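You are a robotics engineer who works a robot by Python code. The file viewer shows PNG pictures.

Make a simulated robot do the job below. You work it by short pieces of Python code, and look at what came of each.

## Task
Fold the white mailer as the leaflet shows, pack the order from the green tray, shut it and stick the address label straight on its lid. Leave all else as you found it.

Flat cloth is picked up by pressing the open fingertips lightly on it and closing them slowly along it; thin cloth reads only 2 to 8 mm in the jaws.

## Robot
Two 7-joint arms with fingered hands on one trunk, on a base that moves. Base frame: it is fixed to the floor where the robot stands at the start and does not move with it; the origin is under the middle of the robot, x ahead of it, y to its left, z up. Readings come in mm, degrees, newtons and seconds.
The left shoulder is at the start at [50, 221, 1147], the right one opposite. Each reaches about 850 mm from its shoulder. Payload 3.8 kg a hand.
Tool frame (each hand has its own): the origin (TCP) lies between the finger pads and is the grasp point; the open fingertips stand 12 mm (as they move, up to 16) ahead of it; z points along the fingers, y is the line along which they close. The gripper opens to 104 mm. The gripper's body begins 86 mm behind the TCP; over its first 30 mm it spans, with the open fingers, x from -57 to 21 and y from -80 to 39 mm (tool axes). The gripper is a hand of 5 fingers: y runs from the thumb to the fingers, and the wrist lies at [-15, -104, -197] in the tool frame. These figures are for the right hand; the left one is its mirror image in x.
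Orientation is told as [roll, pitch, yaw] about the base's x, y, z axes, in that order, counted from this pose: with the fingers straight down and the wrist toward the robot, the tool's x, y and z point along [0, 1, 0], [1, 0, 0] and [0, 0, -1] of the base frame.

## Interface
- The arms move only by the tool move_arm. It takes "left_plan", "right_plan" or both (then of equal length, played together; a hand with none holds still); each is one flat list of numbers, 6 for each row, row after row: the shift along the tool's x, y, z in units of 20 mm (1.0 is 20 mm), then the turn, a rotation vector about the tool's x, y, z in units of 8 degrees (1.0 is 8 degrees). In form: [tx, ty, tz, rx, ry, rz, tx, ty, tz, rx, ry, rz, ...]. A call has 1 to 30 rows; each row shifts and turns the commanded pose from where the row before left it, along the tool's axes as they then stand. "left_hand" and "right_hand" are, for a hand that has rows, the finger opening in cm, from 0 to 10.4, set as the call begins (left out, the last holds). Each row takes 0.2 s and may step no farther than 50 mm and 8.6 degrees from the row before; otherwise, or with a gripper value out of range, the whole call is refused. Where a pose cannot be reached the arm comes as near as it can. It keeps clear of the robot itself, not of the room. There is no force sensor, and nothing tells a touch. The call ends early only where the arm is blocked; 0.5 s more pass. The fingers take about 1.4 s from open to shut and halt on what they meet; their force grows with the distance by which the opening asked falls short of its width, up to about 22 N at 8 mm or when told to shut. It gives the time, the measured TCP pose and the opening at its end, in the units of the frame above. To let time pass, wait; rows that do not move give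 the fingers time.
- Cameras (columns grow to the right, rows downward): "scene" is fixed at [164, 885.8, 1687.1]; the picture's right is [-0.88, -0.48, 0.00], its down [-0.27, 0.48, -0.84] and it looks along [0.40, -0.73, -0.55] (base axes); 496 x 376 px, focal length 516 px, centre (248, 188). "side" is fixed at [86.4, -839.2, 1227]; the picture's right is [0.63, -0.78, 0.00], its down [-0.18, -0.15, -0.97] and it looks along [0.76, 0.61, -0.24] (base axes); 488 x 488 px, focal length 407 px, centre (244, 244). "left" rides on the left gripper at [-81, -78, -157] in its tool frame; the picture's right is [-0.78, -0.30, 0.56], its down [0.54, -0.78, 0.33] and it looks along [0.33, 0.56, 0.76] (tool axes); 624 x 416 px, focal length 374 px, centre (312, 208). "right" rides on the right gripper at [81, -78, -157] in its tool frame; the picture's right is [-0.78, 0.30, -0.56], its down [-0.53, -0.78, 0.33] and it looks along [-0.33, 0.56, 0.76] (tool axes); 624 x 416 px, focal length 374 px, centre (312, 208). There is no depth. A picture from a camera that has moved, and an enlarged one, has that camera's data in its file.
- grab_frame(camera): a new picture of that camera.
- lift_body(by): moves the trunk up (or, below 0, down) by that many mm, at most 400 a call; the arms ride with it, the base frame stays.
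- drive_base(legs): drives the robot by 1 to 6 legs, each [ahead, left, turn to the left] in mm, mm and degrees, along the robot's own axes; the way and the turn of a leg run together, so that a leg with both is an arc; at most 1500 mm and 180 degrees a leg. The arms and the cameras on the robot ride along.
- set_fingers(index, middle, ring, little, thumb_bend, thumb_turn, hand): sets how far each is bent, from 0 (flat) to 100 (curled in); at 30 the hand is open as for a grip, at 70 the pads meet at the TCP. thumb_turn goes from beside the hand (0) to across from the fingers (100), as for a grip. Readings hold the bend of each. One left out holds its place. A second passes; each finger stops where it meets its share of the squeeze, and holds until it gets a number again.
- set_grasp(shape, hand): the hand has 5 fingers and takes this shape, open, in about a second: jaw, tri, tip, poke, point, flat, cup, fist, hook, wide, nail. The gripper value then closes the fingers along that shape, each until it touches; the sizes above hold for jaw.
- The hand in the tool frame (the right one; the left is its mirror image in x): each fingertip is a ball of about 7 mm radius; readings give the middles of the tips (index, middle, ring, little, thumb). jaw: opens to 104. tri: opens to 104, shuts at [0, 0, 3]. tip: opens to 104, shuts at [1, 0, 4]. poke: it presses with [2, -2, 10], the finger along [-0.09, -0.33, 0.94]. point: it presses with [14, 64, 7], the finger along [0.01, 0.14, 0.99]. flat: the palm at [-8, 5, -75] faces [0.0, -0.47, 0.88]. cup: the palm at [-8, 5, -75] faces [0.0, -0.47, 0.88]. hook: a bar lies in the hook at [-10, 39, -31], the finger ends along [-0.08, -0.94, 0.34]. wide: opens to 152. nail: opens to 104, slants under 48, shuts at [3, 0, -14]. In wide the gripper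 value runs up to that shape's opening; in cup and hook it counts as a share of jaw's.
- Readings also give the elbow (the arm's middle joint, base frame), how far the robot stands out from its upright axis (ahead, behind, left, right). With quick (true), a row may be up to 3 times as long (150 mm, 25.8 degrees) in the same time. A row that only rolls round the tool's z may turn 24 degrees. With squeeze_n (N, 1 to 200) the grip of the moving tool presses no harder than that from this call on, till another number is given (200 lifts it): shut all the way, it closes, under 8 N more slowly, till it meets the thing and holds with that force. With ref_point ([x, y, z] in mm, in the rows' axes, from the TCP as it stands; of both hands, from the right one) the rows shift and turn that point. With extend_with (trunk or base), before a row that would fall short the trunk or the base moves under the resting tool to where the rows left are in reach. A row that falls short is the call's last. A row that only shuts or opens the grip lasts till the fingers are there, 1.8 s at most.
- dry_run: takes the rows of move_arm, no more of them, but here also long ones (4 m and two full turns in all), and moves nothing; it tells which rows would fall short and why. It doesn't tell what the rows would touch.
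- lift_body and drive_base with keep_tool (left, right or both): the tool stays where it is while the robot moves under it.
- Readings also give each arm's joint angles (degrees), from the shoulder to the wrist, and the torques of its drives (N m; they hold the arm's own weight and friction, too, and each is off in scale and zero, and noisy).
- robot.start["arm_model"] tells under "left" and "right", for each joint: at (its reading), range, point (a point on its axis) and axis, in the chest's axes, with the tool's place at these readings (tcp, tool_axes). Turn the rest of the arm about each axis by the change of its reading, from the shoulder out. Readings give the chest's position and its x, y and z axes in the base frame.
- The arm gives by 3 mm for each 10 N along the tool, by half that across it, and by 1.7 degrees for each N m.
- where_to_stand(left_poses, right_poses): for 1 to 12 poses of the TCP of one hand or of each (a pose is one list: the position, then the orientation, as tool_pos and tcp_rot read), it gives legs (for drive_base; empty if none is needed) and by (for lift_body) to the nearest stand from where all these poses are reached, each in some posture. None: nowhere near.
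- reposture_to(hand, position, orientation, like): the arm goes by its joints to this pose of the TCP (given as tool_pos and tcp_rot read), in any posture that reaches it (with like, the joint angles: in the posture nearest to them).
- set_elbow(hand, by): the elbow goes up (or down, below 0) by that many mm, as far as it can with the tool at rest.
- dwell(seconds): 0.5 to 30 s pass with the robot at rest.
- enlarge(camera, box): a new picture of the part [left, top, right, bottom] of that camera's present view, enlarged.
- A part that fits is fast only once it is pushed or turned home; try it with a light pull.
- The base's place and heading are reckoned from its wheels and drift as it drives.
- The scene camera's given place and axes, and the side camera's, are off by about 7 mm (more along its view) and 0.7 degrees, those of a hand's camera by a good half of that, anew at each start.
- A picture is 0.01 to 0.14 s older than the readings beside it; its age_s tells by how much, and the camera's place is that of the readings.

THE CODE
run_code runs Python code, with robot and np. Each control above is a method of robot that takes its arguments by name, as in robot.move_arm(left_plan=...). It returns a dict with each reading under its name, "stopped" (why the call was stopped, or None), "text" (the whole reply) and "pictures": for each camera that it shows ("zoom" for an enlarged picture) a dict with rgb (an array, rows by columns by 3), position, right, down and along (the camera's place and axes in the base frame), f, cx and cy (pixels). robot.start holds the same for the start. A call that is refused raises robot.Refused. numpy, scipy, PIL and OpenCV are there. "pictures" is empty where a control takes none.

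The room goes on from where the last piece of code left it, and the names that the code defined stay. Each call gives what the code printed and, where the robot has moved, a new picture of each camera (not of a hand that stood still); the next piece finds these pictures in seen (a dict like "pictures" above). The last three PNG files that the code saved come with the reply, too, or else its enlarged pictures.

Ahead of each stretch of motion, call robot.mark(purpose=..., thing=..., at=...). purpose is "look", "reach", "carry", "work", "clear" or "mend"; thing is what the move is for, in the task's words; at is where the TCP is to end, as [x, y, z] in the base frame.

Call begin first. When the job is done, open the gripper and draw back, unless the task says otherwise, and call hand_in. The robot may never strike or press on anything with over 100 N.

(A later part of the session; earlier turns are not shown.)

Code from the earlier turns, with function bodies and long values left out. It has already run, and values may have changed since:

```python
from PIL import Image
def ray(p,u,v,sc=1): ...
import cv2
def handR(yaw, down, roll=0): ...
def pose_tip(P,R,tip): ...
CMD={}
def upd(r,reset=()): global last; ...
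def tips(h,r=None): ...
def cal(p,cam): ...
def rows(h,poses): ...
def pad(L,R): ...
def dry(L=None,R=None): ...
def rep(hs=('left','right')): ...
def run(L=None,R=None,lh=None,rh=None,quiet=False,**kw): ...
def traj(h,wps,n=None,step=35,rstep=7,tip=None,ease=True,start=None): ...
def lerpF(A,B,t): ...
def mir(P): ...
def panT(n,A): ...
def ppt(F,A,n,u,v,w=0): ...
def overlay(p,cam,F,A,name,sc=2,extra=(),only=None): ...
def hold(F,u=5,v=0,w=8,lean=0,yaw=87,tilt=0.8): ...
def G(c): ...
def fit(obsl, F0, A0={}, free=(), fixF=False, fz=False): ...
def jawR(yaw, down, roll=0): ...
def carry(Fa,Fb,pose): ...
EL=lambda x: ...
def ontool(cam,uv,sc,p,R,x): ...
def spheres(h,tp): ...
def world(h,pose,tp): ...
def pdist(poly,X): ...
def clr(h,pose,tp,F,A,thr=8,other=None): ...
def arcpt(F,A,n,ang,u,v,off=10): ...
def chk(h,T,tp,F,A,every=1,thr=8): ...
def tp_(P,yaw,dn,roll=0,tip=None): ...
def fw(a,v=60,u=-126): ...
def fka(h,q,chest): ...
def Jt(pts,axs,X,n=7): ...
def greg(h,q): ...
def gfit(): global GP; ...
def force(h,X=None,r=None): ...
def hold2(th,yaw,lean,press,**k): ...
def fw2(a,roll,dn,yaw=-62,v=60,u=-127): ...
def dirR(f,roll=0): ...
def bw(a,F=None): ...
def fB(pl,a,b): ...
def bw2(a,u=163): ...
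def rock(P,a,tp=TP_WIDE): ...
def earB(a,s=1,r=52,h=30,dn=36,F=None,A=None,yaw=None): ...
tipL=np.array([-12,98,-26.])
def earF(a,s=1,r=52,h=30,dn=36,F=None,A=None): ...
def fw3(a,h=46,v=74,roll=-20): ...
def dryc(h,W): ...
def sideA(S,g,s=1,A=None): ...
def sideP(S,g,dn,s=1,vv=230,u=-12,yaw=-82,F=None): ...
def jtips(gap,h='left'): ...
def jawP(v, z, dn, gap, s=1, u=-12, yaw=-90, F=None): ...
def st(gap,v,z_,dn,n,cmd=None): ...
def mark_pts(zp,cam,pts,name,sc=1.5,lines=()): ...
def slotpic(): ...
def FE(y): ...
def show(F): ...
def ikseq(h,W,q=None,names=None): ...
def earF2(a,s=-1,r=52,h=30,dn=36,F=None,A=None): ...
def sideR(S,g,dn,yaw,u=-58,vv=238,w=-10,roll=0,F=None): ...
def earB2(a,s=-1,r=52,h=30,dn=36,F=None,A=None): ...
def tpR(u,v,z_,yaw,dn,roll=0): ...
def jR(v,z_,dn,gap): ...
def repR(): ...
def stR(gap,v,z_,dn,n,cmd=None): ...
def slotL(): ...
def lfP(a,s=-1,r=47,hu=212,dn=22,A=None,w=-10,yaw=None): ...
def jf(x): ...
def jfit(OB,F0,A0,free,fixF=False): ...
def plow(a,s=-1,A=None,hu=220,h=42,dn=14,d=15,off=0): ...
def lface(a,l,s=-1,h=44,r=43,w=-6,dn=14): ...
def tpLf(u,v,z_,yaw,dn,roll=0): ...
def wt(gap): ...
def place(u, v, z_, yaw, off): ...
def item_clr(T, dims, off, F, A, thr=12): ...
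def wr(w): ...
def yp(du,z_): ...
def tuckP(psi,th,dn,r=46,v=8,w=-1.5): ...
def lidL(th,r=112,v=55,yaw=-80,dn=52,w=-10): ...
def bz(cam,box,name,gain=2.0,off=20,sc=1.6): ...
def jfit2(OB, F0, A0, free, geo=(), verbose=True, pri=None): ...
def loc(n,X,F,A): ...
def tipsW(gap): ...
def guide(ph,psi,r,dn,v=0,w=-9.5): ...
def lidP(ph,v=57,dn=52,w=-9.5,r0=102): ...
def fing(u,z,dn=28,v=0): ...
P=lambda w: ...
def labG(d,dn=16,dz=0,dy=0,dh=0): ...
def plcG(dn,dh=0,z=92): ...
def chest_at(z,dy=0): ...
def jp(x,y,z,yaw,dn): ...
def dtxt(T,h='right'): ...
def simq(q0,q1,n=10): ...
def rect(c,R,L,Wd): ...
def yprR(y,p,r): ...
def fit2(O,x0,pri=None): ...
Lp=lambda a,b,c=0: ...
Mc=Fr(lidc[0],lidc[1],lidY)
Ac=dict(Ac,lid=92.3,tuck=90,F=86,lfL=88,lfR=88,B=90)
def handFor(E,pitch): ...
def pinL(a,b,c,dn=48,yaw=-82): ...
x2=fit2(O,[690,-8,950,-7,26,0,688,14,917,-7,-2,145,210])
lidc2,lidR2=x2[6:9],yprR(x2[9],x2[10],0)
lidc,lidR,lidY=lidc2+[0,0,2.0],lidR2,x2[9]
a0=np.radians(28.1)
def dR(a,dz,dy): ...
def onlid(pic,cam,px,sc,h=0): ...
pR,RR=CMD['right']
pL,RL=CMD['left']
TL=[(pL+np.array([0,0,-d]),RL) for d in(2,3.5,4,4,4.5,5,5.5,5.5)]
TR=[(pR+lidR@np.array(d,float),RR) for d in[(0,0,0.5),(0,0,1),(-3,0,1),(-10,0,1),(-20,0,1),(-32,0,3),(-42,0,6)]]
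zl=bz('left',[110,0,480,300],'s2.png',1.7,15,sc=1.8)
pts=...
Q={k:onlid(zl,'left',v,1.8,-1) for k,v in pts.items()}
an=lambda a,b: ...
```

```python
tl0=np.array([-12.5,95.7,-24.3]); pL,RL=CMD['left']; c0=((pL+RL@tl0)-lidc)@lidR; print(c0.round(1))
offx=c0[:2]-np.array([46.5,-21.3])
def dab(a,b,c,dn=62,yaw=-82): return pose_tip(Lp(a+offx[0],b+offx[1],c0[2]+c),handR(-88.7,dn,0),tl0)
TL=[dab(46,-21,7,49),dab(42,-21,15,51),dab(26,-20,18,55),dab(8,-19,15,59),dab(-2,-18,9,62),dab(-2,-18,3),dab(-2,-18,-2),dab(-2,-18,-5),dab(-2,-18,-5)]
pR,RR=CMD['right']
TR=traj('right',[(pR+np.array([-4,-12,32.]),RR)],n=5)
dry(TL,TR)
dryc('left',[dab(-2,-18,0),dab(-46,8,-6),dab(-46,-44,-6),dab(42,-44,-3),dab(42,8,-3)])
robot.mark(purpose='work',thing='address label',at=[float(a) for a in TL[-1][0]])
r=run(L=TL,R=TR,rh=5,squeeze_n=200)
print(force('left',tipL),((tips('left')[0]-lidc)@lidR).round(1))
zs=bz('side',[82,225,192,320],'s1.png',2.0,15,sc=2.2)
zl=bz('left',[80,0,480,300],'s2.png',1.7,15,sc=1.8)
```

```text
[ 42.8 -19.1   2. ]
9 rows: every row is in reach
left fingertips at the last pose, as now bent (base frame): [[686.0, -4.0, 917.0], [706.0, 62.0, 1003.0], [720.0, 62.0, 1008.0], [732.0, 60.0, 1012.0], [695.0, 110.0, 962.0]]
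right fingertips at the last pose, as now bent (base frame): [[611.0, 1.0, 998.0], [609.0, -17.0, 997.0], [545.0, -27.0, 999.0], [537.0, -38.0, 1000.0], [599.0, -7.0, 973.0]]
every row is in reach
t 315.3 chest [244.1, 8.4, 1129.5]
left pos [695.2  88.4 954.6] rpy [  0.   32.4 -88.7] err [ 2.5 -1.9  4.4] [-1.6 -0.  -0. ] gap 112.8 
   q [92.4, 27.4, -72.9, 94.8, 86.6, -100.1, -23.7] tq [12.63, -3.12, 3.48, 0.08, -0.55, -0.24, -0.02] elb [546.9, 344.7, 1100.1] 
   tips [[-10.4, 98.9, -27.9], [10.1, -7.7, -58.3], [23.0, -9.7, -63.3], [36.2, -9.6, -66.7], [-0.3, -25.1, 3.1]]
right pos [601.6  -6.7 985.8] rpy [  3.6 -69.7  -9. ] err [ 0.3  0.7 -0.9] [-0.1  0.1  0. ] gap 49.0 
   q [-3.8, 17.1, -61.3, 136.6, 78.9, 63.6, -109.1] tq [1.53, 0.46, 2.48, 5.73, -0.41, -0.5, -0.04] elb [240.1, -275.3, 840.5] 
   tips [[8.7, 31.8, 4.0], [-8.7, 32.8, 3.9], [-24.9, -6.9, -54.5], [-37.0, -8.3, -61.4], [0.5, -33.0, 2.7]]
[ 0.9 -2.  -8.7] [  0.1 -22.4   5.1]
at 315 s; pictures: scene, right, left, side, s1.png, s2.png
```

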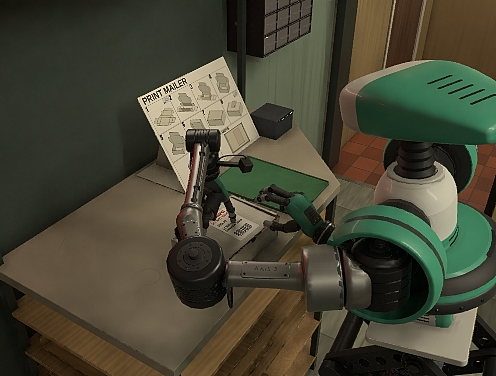

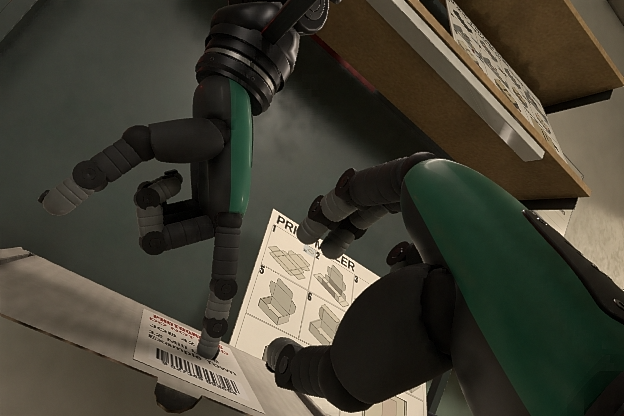

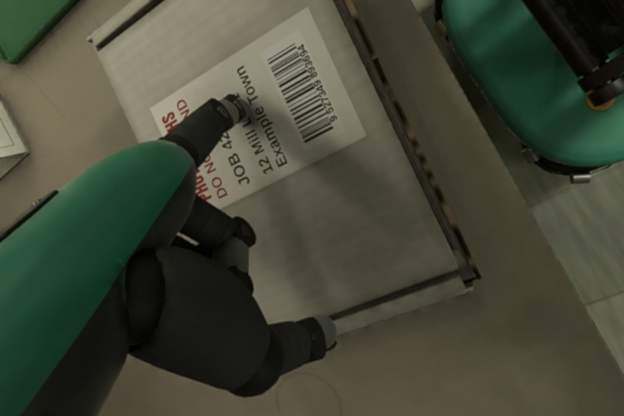

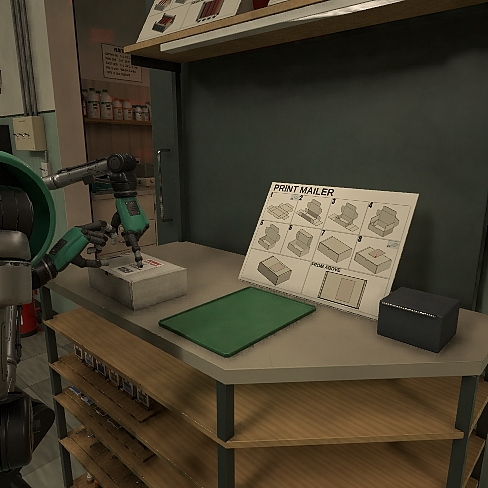

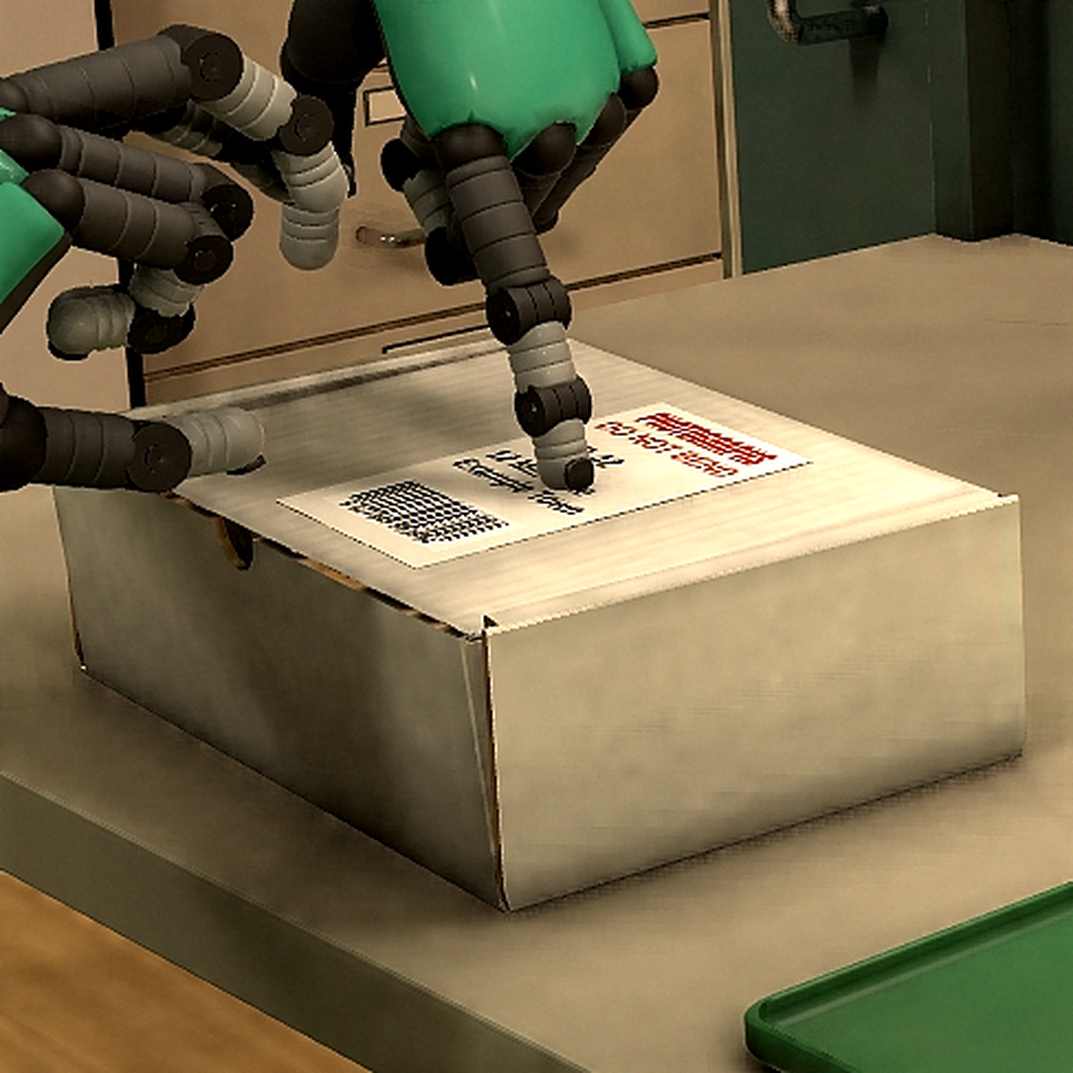

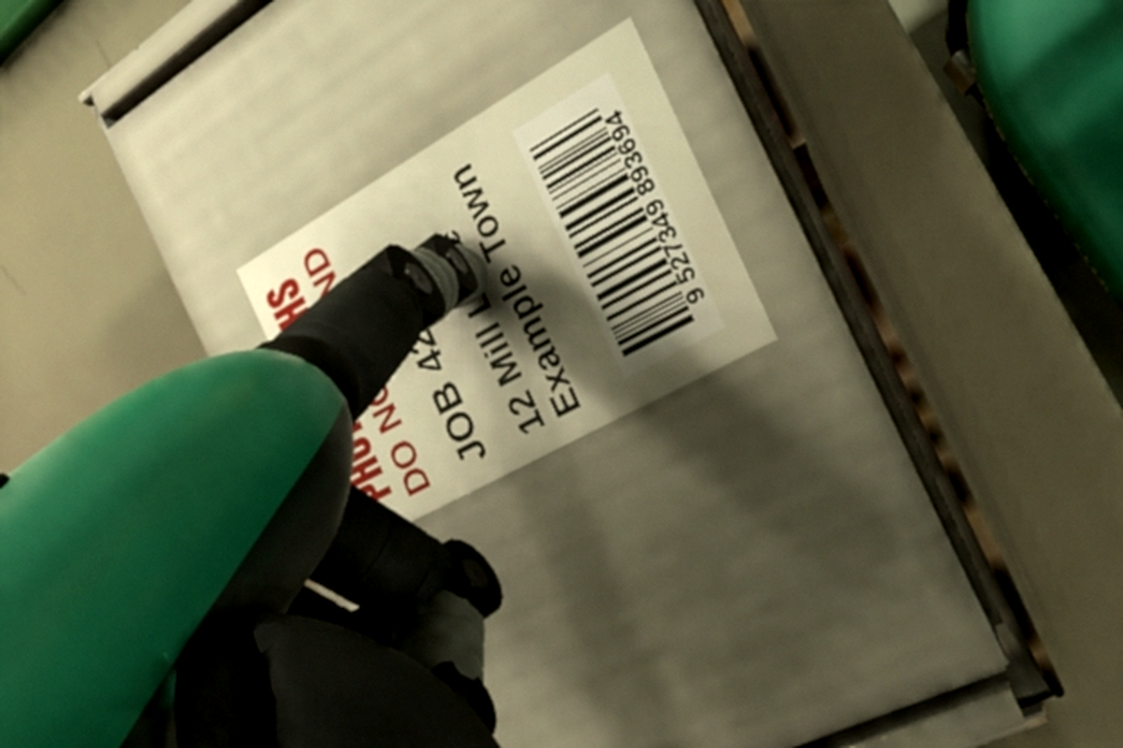

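```python
def hop(a,b,n=1):
    a=np.array(a,float); b=np.array(b,float)
    out=[dab(*a,4),dab(*(a+(b-a)*0.15),12)]
    for k in range(n): out.append(dab(*(a+(b-a)*(0.15+0.7*(k+1)/(n+1))),15))
    return out+[dab(*(a+(b-a)*0.88),12),dab(*b,4),dab(*b,-3),dab(*b,-4.5)]
P_=[(-2,-18),(-46,-39),(-46,11),(39,9),(39,-41)]
TL=[]
for a,b in zip(P_[:-1],P_[1:]): TL+=hop(a,b,1 if abs(a[0]-b[0])>60 else 0)
print(len(TL))
oth=world('right',CMD['right'],last['right_fingertips'])
for i,w in enumerate(TL):
    c=[s for s in clr('left',w,last['left_fingertips'],Mc,Ac,10,oth) if 'index' not in s or 'HAND' in s]
    if c: print(i,c)
print(dtxt(TL,'left'))
```

```text
25
2 ['HAND:palm-index_tip 14']
3 ['HAND:palm-index_tip 9']
4 ['HAND:palm-index_tip 10']
5 ['HAND:palm-index_tip 11']
6 ['HAND:palm-index_tip 9']
7 ['HAND:palm-index_tip 15']
every row is in reach
at 315 s; pictures: scene, side
```

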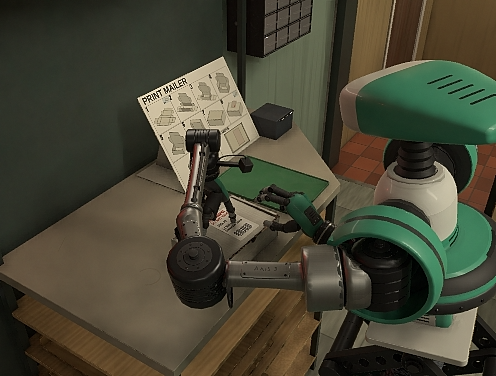

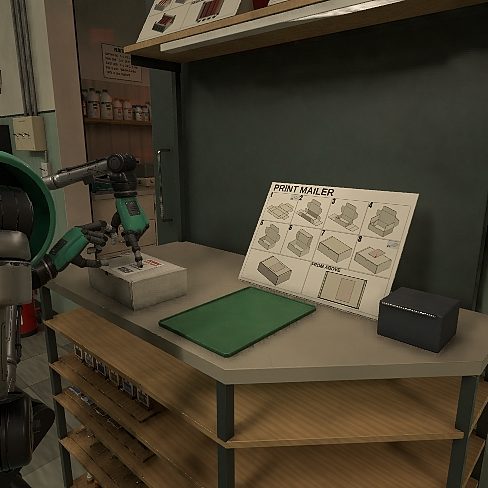

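```python
P_=[(-2,-18),(39,-40),(39,10),(-46,11),(-46,-39)]
TL=[]
for a,b in zip(P_[:-1],P_[1:]): TL+=hop(a,b,1 if abs(a[0]-b[0])>60 else 0)
TL+=[dab(-46,-39,4),dab(-46,-36,18),dab(-44,-22,40),dab(-42,0,62),dab(-41,12,72)]
restR=jp(598,-110,1005,-34,18)
TR=traj('right',[restR],n=7)
print(len(TL),dtxt(TR))
tR=[[8.8,55.5,3.9],[-8.5,58.9,3.8],[-25.1,-7.9,-50.3],[-36.6,-7.8,-56.2],[0.1,-57.7,1.1]]
for w in TR: print(clr('right',w,tipsW(70),Mc,Ac,20),end=' ')
oth=world('right',restR,tR)
for i,w in enumerate(TL):
    c=[s for s in clr('left',w,last['left_fingertips'],Mc,Ac,10,oth) if 'index' not in s or 'HAND' in s]
    if c: print(i,c)
d=dry(TL,TR)
```

```text
30 every row is in reach
['F:thumb_tip 19'] [] [] [] [] [] [] 30 rows: every row is in reach
left fingertips at the last pose, as now bent (base frame): [[650.0, 26.0, 994.0], [669.0, 97.0, 1079.0], [683.0, 97.0, 1085.0], [695.0, 95.0, 1088.0], [658.0, 145.0, 1038.0]]
right fingertips at the last pose, as now bent (base frame): [[615.0, -109.0, 1032.0], [605.0, -124.0, 1032.0], [540.0, -99.0, 1013.0], [527.0, -105.0, 1014.0], [593.0, -105.0, 970.0]]
at 315 s; pictures: scene, side
```

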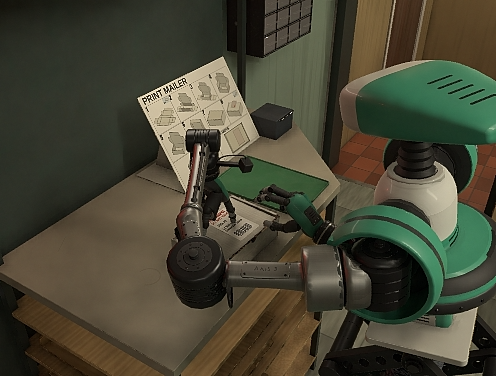

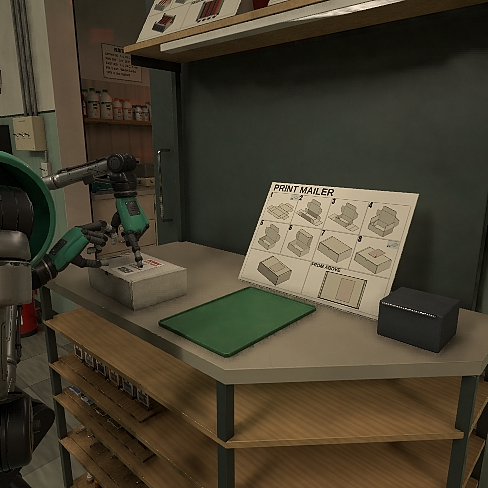

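```python
robot.mark(purpose='work',thing='address label',at=[float(a) for a in TL[24][0]])
r=run(L=TL[:25]+[TL[24]]*0+[dab(-46,-39,4),dab(-46,-37,17),dab(-46,-34,27)],R=TR,rh=7)
zs=bz('side',[82,225,192,320],'s1.png',2.0,15,sc=2.2)
zl=bz('left',[0,0,480,330],'s2.png',1.7,15,sc=1.8)
```

```text
t 321.9 chest [245.2, 8.4, 1129.9]
left pos [648.   77.3 980.7] rpy [ -0.1  34.  -88.5] err [ 1.8 -2.7 -0.3] [0.  0.1 0.3] gap 110.3 
   q [97.1, 28.7, -74.4, 103.8, 92.2, -101.6, -14.5] tq [14.82, -2.72, 6.45, -0.19, -0.1, -0.28, -0.14] elb [545.4, 351.8, 1118.9] 
   tips [[-11.4, 96.4, -23.8], [10.1, -7.7, -58.3], [23.0, -9.7, -63.3], [36.2, -9.6, -66.7], [-0.3, -25.1, 3.1]]
right pos [ 599.7 -109.2 1003.3] rpy [ -0.1 -72.  -33.9] err [ 1.7  0.8 -1.7] [-0.  0.  0.] gap 70.0 
   q [-2.6, 13.0, -56.5, 135.5, 69.1, 82.1, -116.9] tq [1.48, -0.34, 2.08, 5.88, -0.55, -0.54, -0.1] elb [245.7, -254.6, 838.2] 
   tips [[8.7, 40.9, 4.0], [-8.6, 42.1, 4.6], [-24.9, -6.9, -54.5], [-37.0, -8.3, -61.4], [-0.3, -42.8, 3.1]]
at 322 s; pictures: scene, right, left, side, s1.png, s2.png
```

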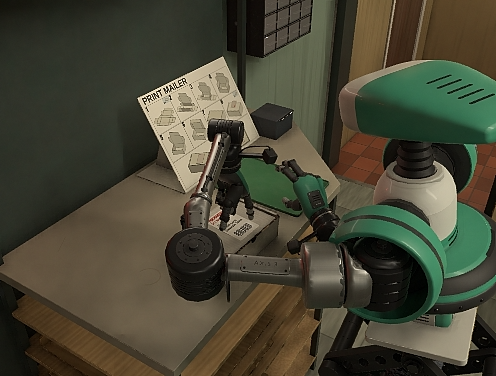

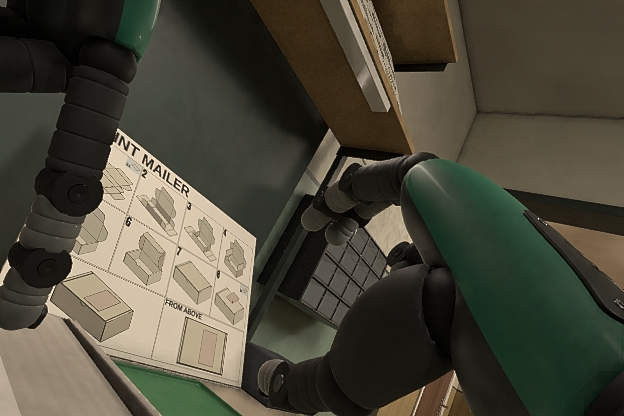

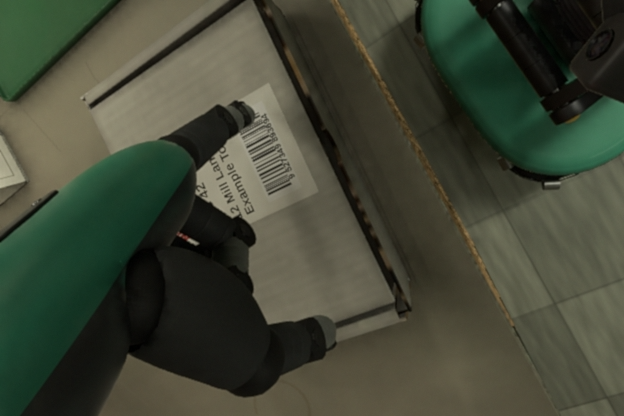

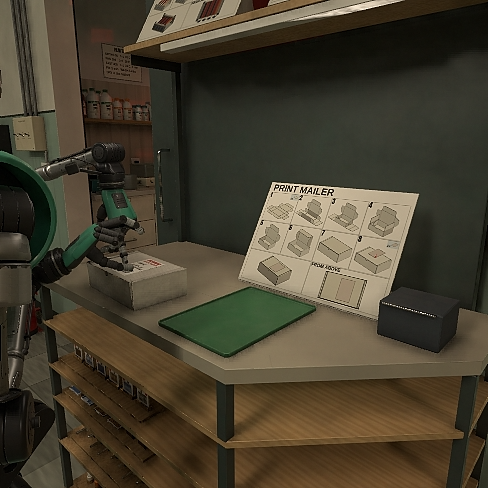

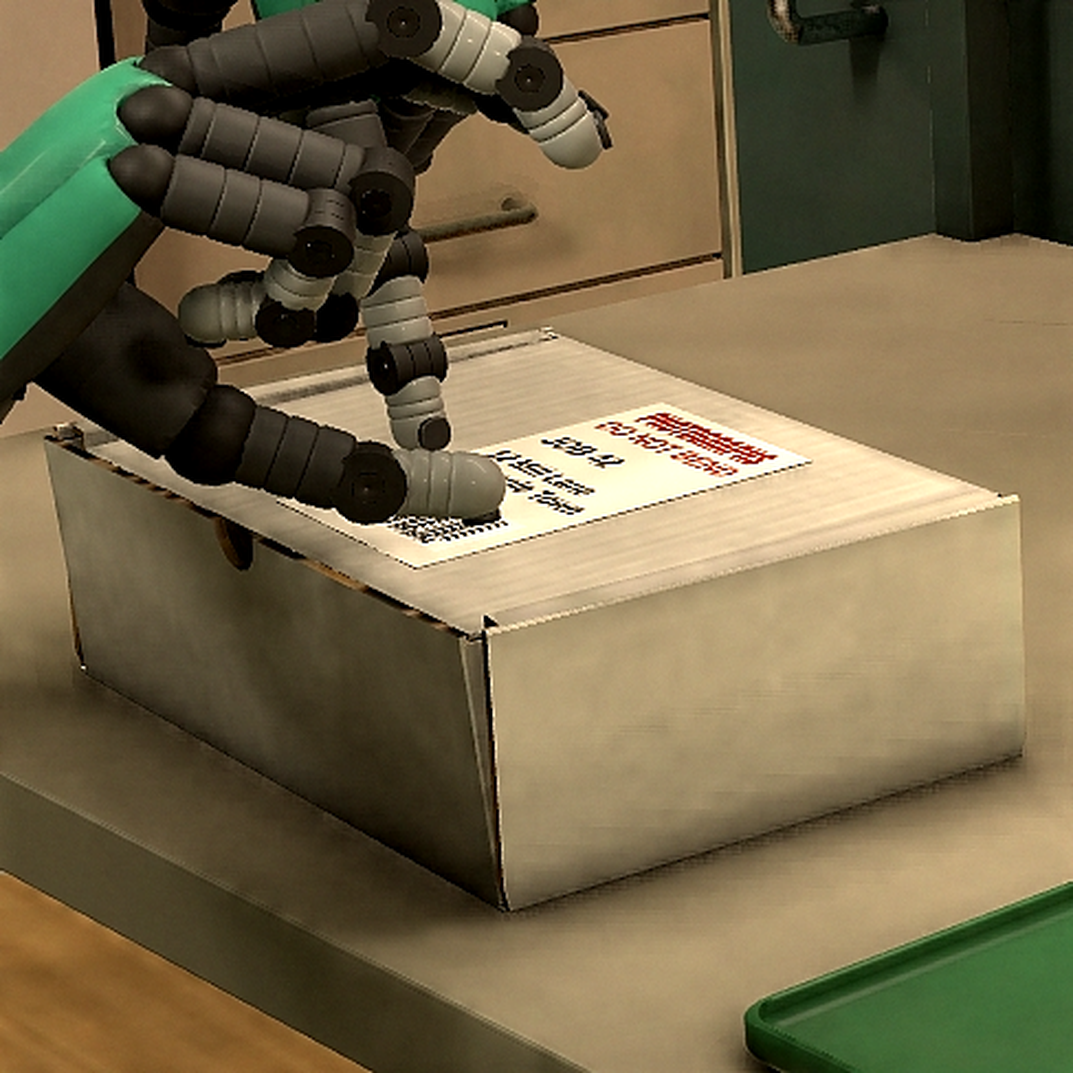

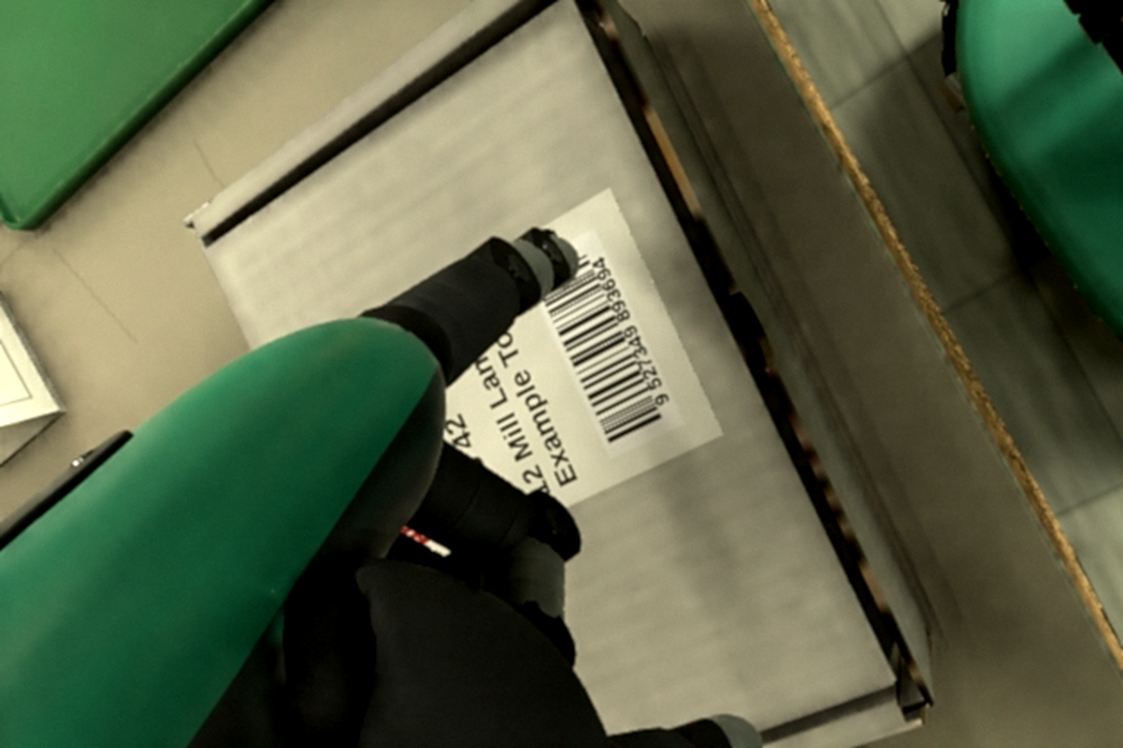

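```python
pL,RL=CMD['left']
endL=pose_tip(Lp(-20,175,150),handR(-80,45,0),tl0)
TL=traj('left',[(pL+np.array([0,15,45.]),RL),endL],step=35)
endR=jp(560,-185,1040,-55,12)
TR=traj('right',[endR],n=len(TL))
print(dtxt(TL,'left')); s=dtxt(TR); print(s)
if s.startswith('every'):
    robot.mark(purpose='clear',thing='mailer',at=[float(a) for a in endL[0]])
    r=run(L=TL,R=TR,lh=10.4,rh=10.4)
    zs=bz('side',[82,225,192,320],'s1.png',2.0,15,sc=2.2)
    zc=bz('scene',[165,185,290,295],'s2.png',1.5,5,sc=2.2)
```

```text
every row is in reach
every row is in reach
t 324.3 chest [245.1, 8.1, 1129.8]
left pos [ 685.8  287.1 1075.2] rpy [ -0.3  17.1 -80.1] err [ 2.7 -0.9  1.1] [ 0.1  0.3 -0. ] gap 95.1 
   q [99.2, 60.2, -61.0, 96.3, 107.5, -103.7, -39.0] tq [13.22, -2.4, 6.0, -0.72, 0.05, -0.08, -0.19] elb [442.9, 469.1, 1137.7] 
   tips [[-6.5, 59.3, 3.0], [10.5, 59.0, 3.9], [27.2, 59.7, -0.1], [43.1, 55.8, -18.8], [-0.9, -58.9, 1.1]]
right pos [ 558.7 -184.5 1038.2] rpy [ -1.1 -78.  -53.7] err [-1.3  0.5 -1.8] [-0.1  0.2  0.2] gap 96.1 
   q [-3.6, 12.3, -51.2, 138.0, 57.0, 90.7, -124.4] tq [1.58, 0.24, 2.14, 5.5, -0.42, -0.82, -0.15] elb [244.0, -254.0, 836.5] 
   tips [[9.2, 57.9, 4.0], [-7.8, 59.5, 3.9], [-24.9, -6.9, -54.5], [-37.0, -8.3, -61.4], [0.6, -59.1, 1.4]]
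at 326 s; pictures: scene, right, left, side, s1.png, s2.png
```

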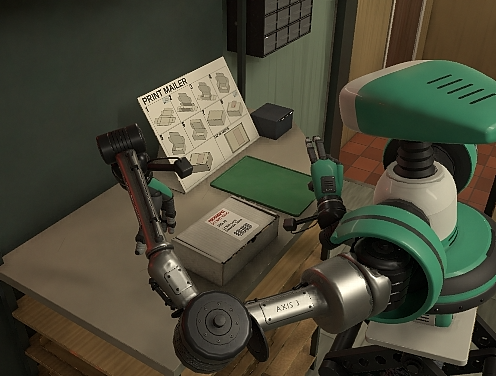

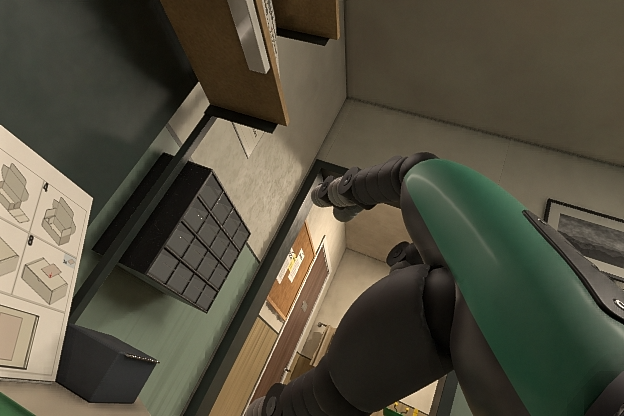

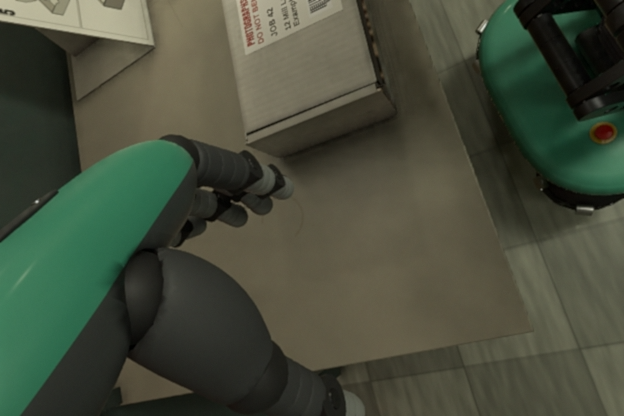

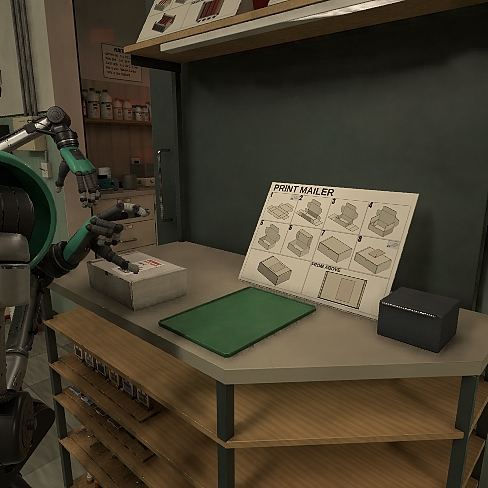

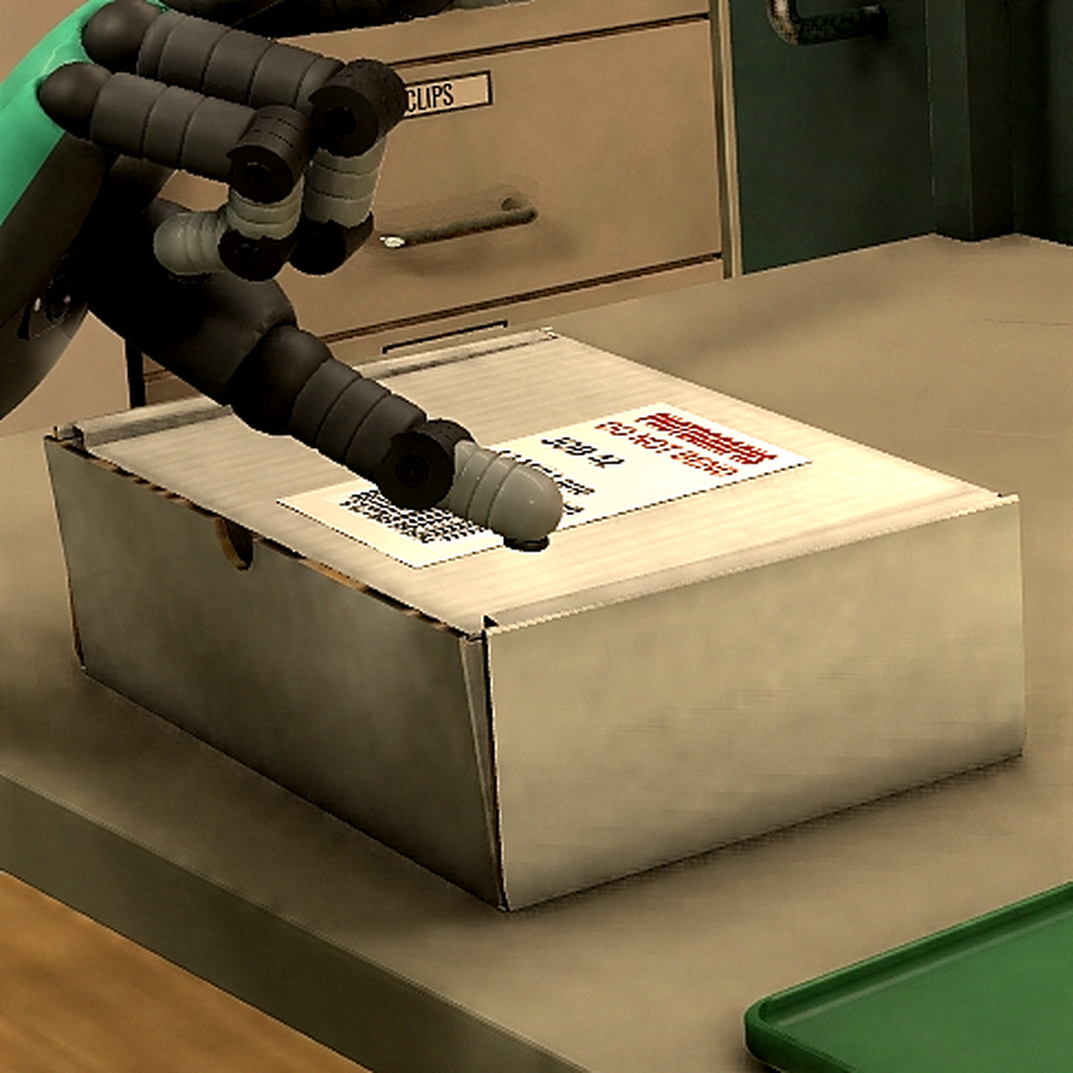

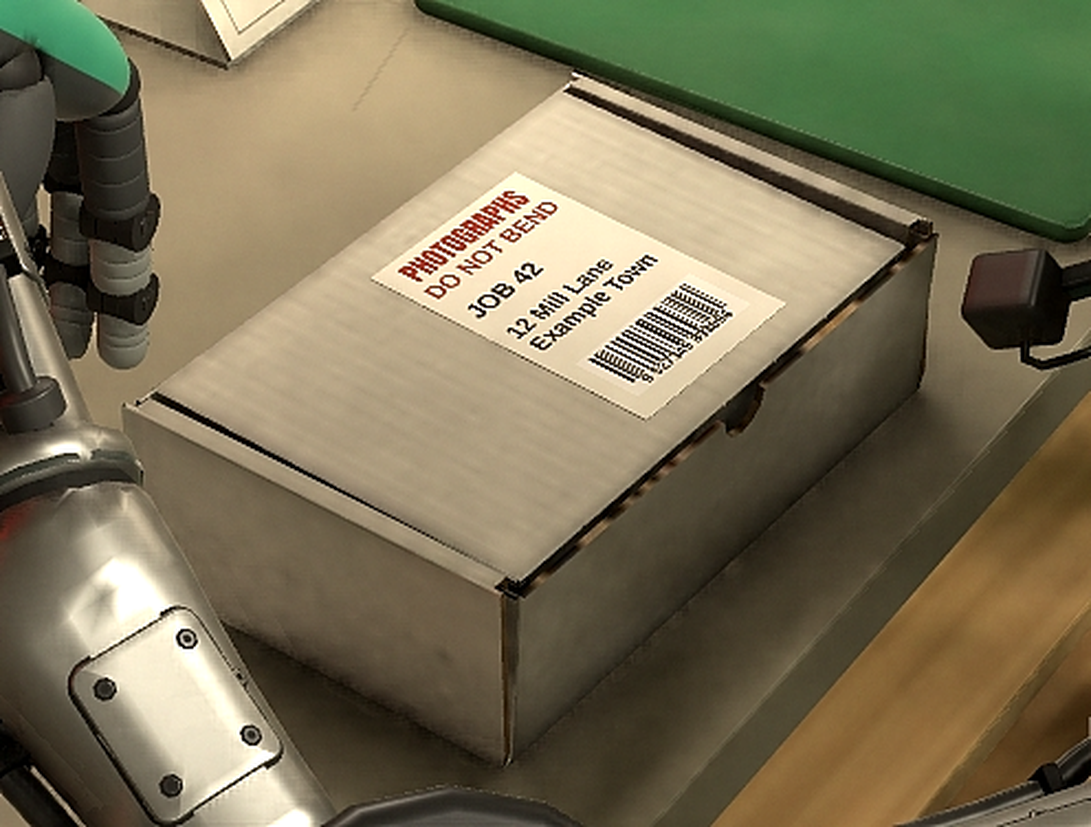

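```python
src=np.float32([(156,391),(565,89),(905,242),(523,580)]); dst=np.float32([(72.5,105),(72.5,-105),(-72.5,-105),(-72.5,105)])
H=cv2.getPerspectiveTransform(src,dst)
Lq=cv2.perspectiveTransform(np.float32([[(371,277),(516,171),(786,303),(648,419)]]),H)[0]
print(Lq.round(1),'centre',Lq.mean(0).round(1),'yaw',np.degrees(np.arctan2(*((Lq[0]+Lq[1]-Lq[2]-Lq[3])[::-1]))).round(1))
a=robot.start['pictures']['side']['rgb']; b=G('side')['rgb']; c=robot.start['pictures']['scene']['rgb']; d=G('scene')['rgb']
Image.fromarray(np.hstack([a,b])).resize((1464,732),Image.LANCZOS).save('s1.png'); Image.fromarray(np.hstack([c,d])).resize((1488,564),Image.LANCZOS).save('s2.png')
```

```text
[[ 57.   19.7]
 [ 55.9 -55.7]
 [-59.3 -52.7]
 [-58.1  22.7]] centre [ -1.1 -16.5] yaw -1.5
at 328 s; pictures: s1.png, s2.png
```

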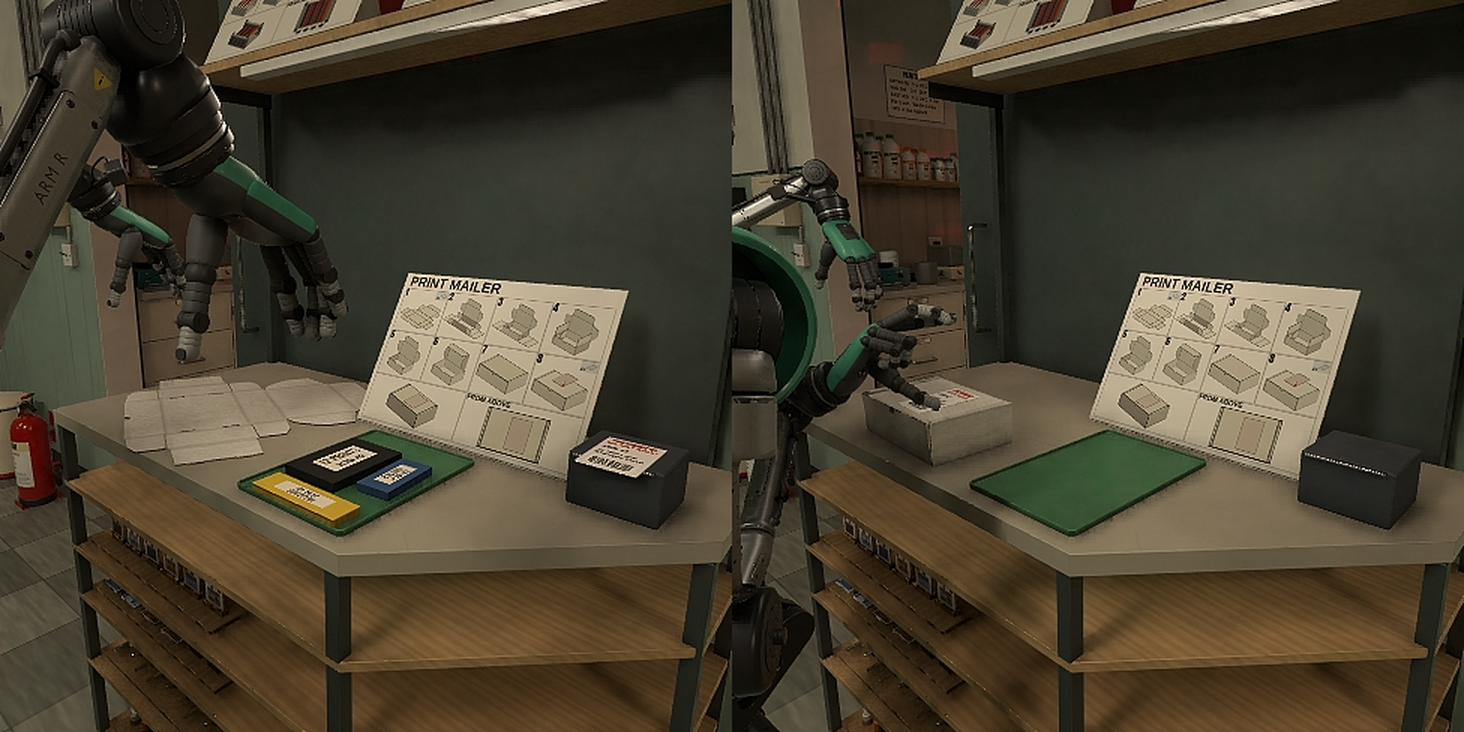

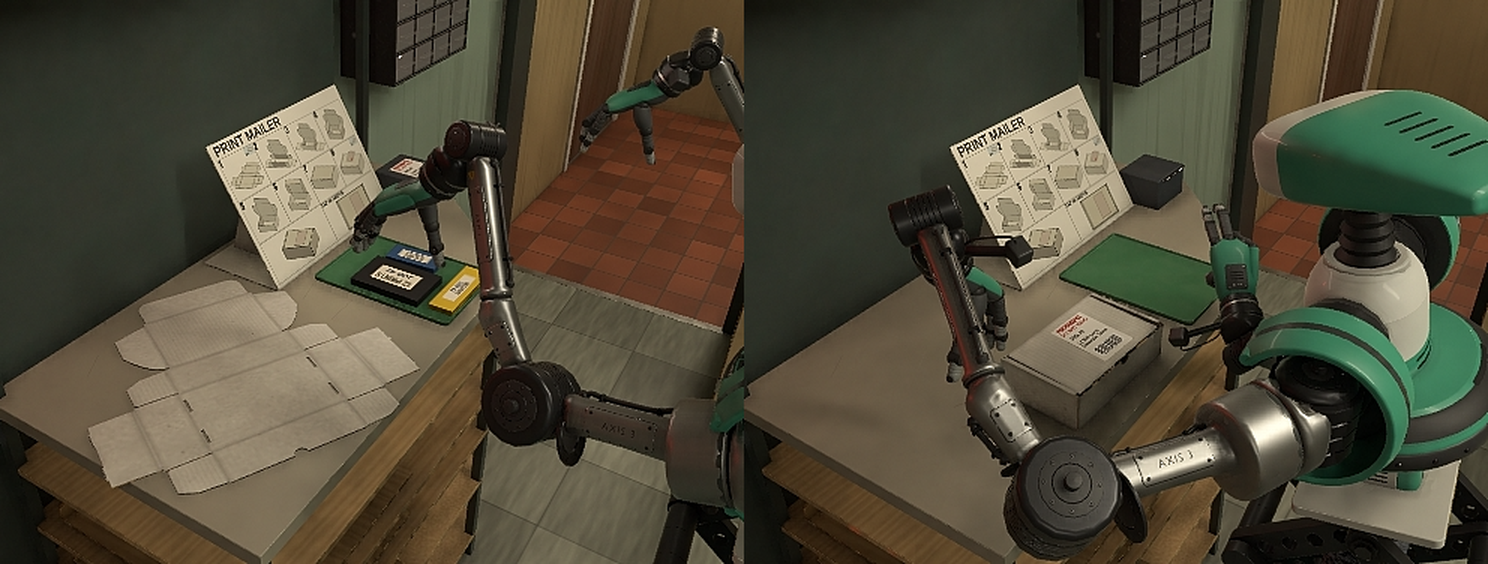

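Request:
hand_in()

```text
Handed in.
```

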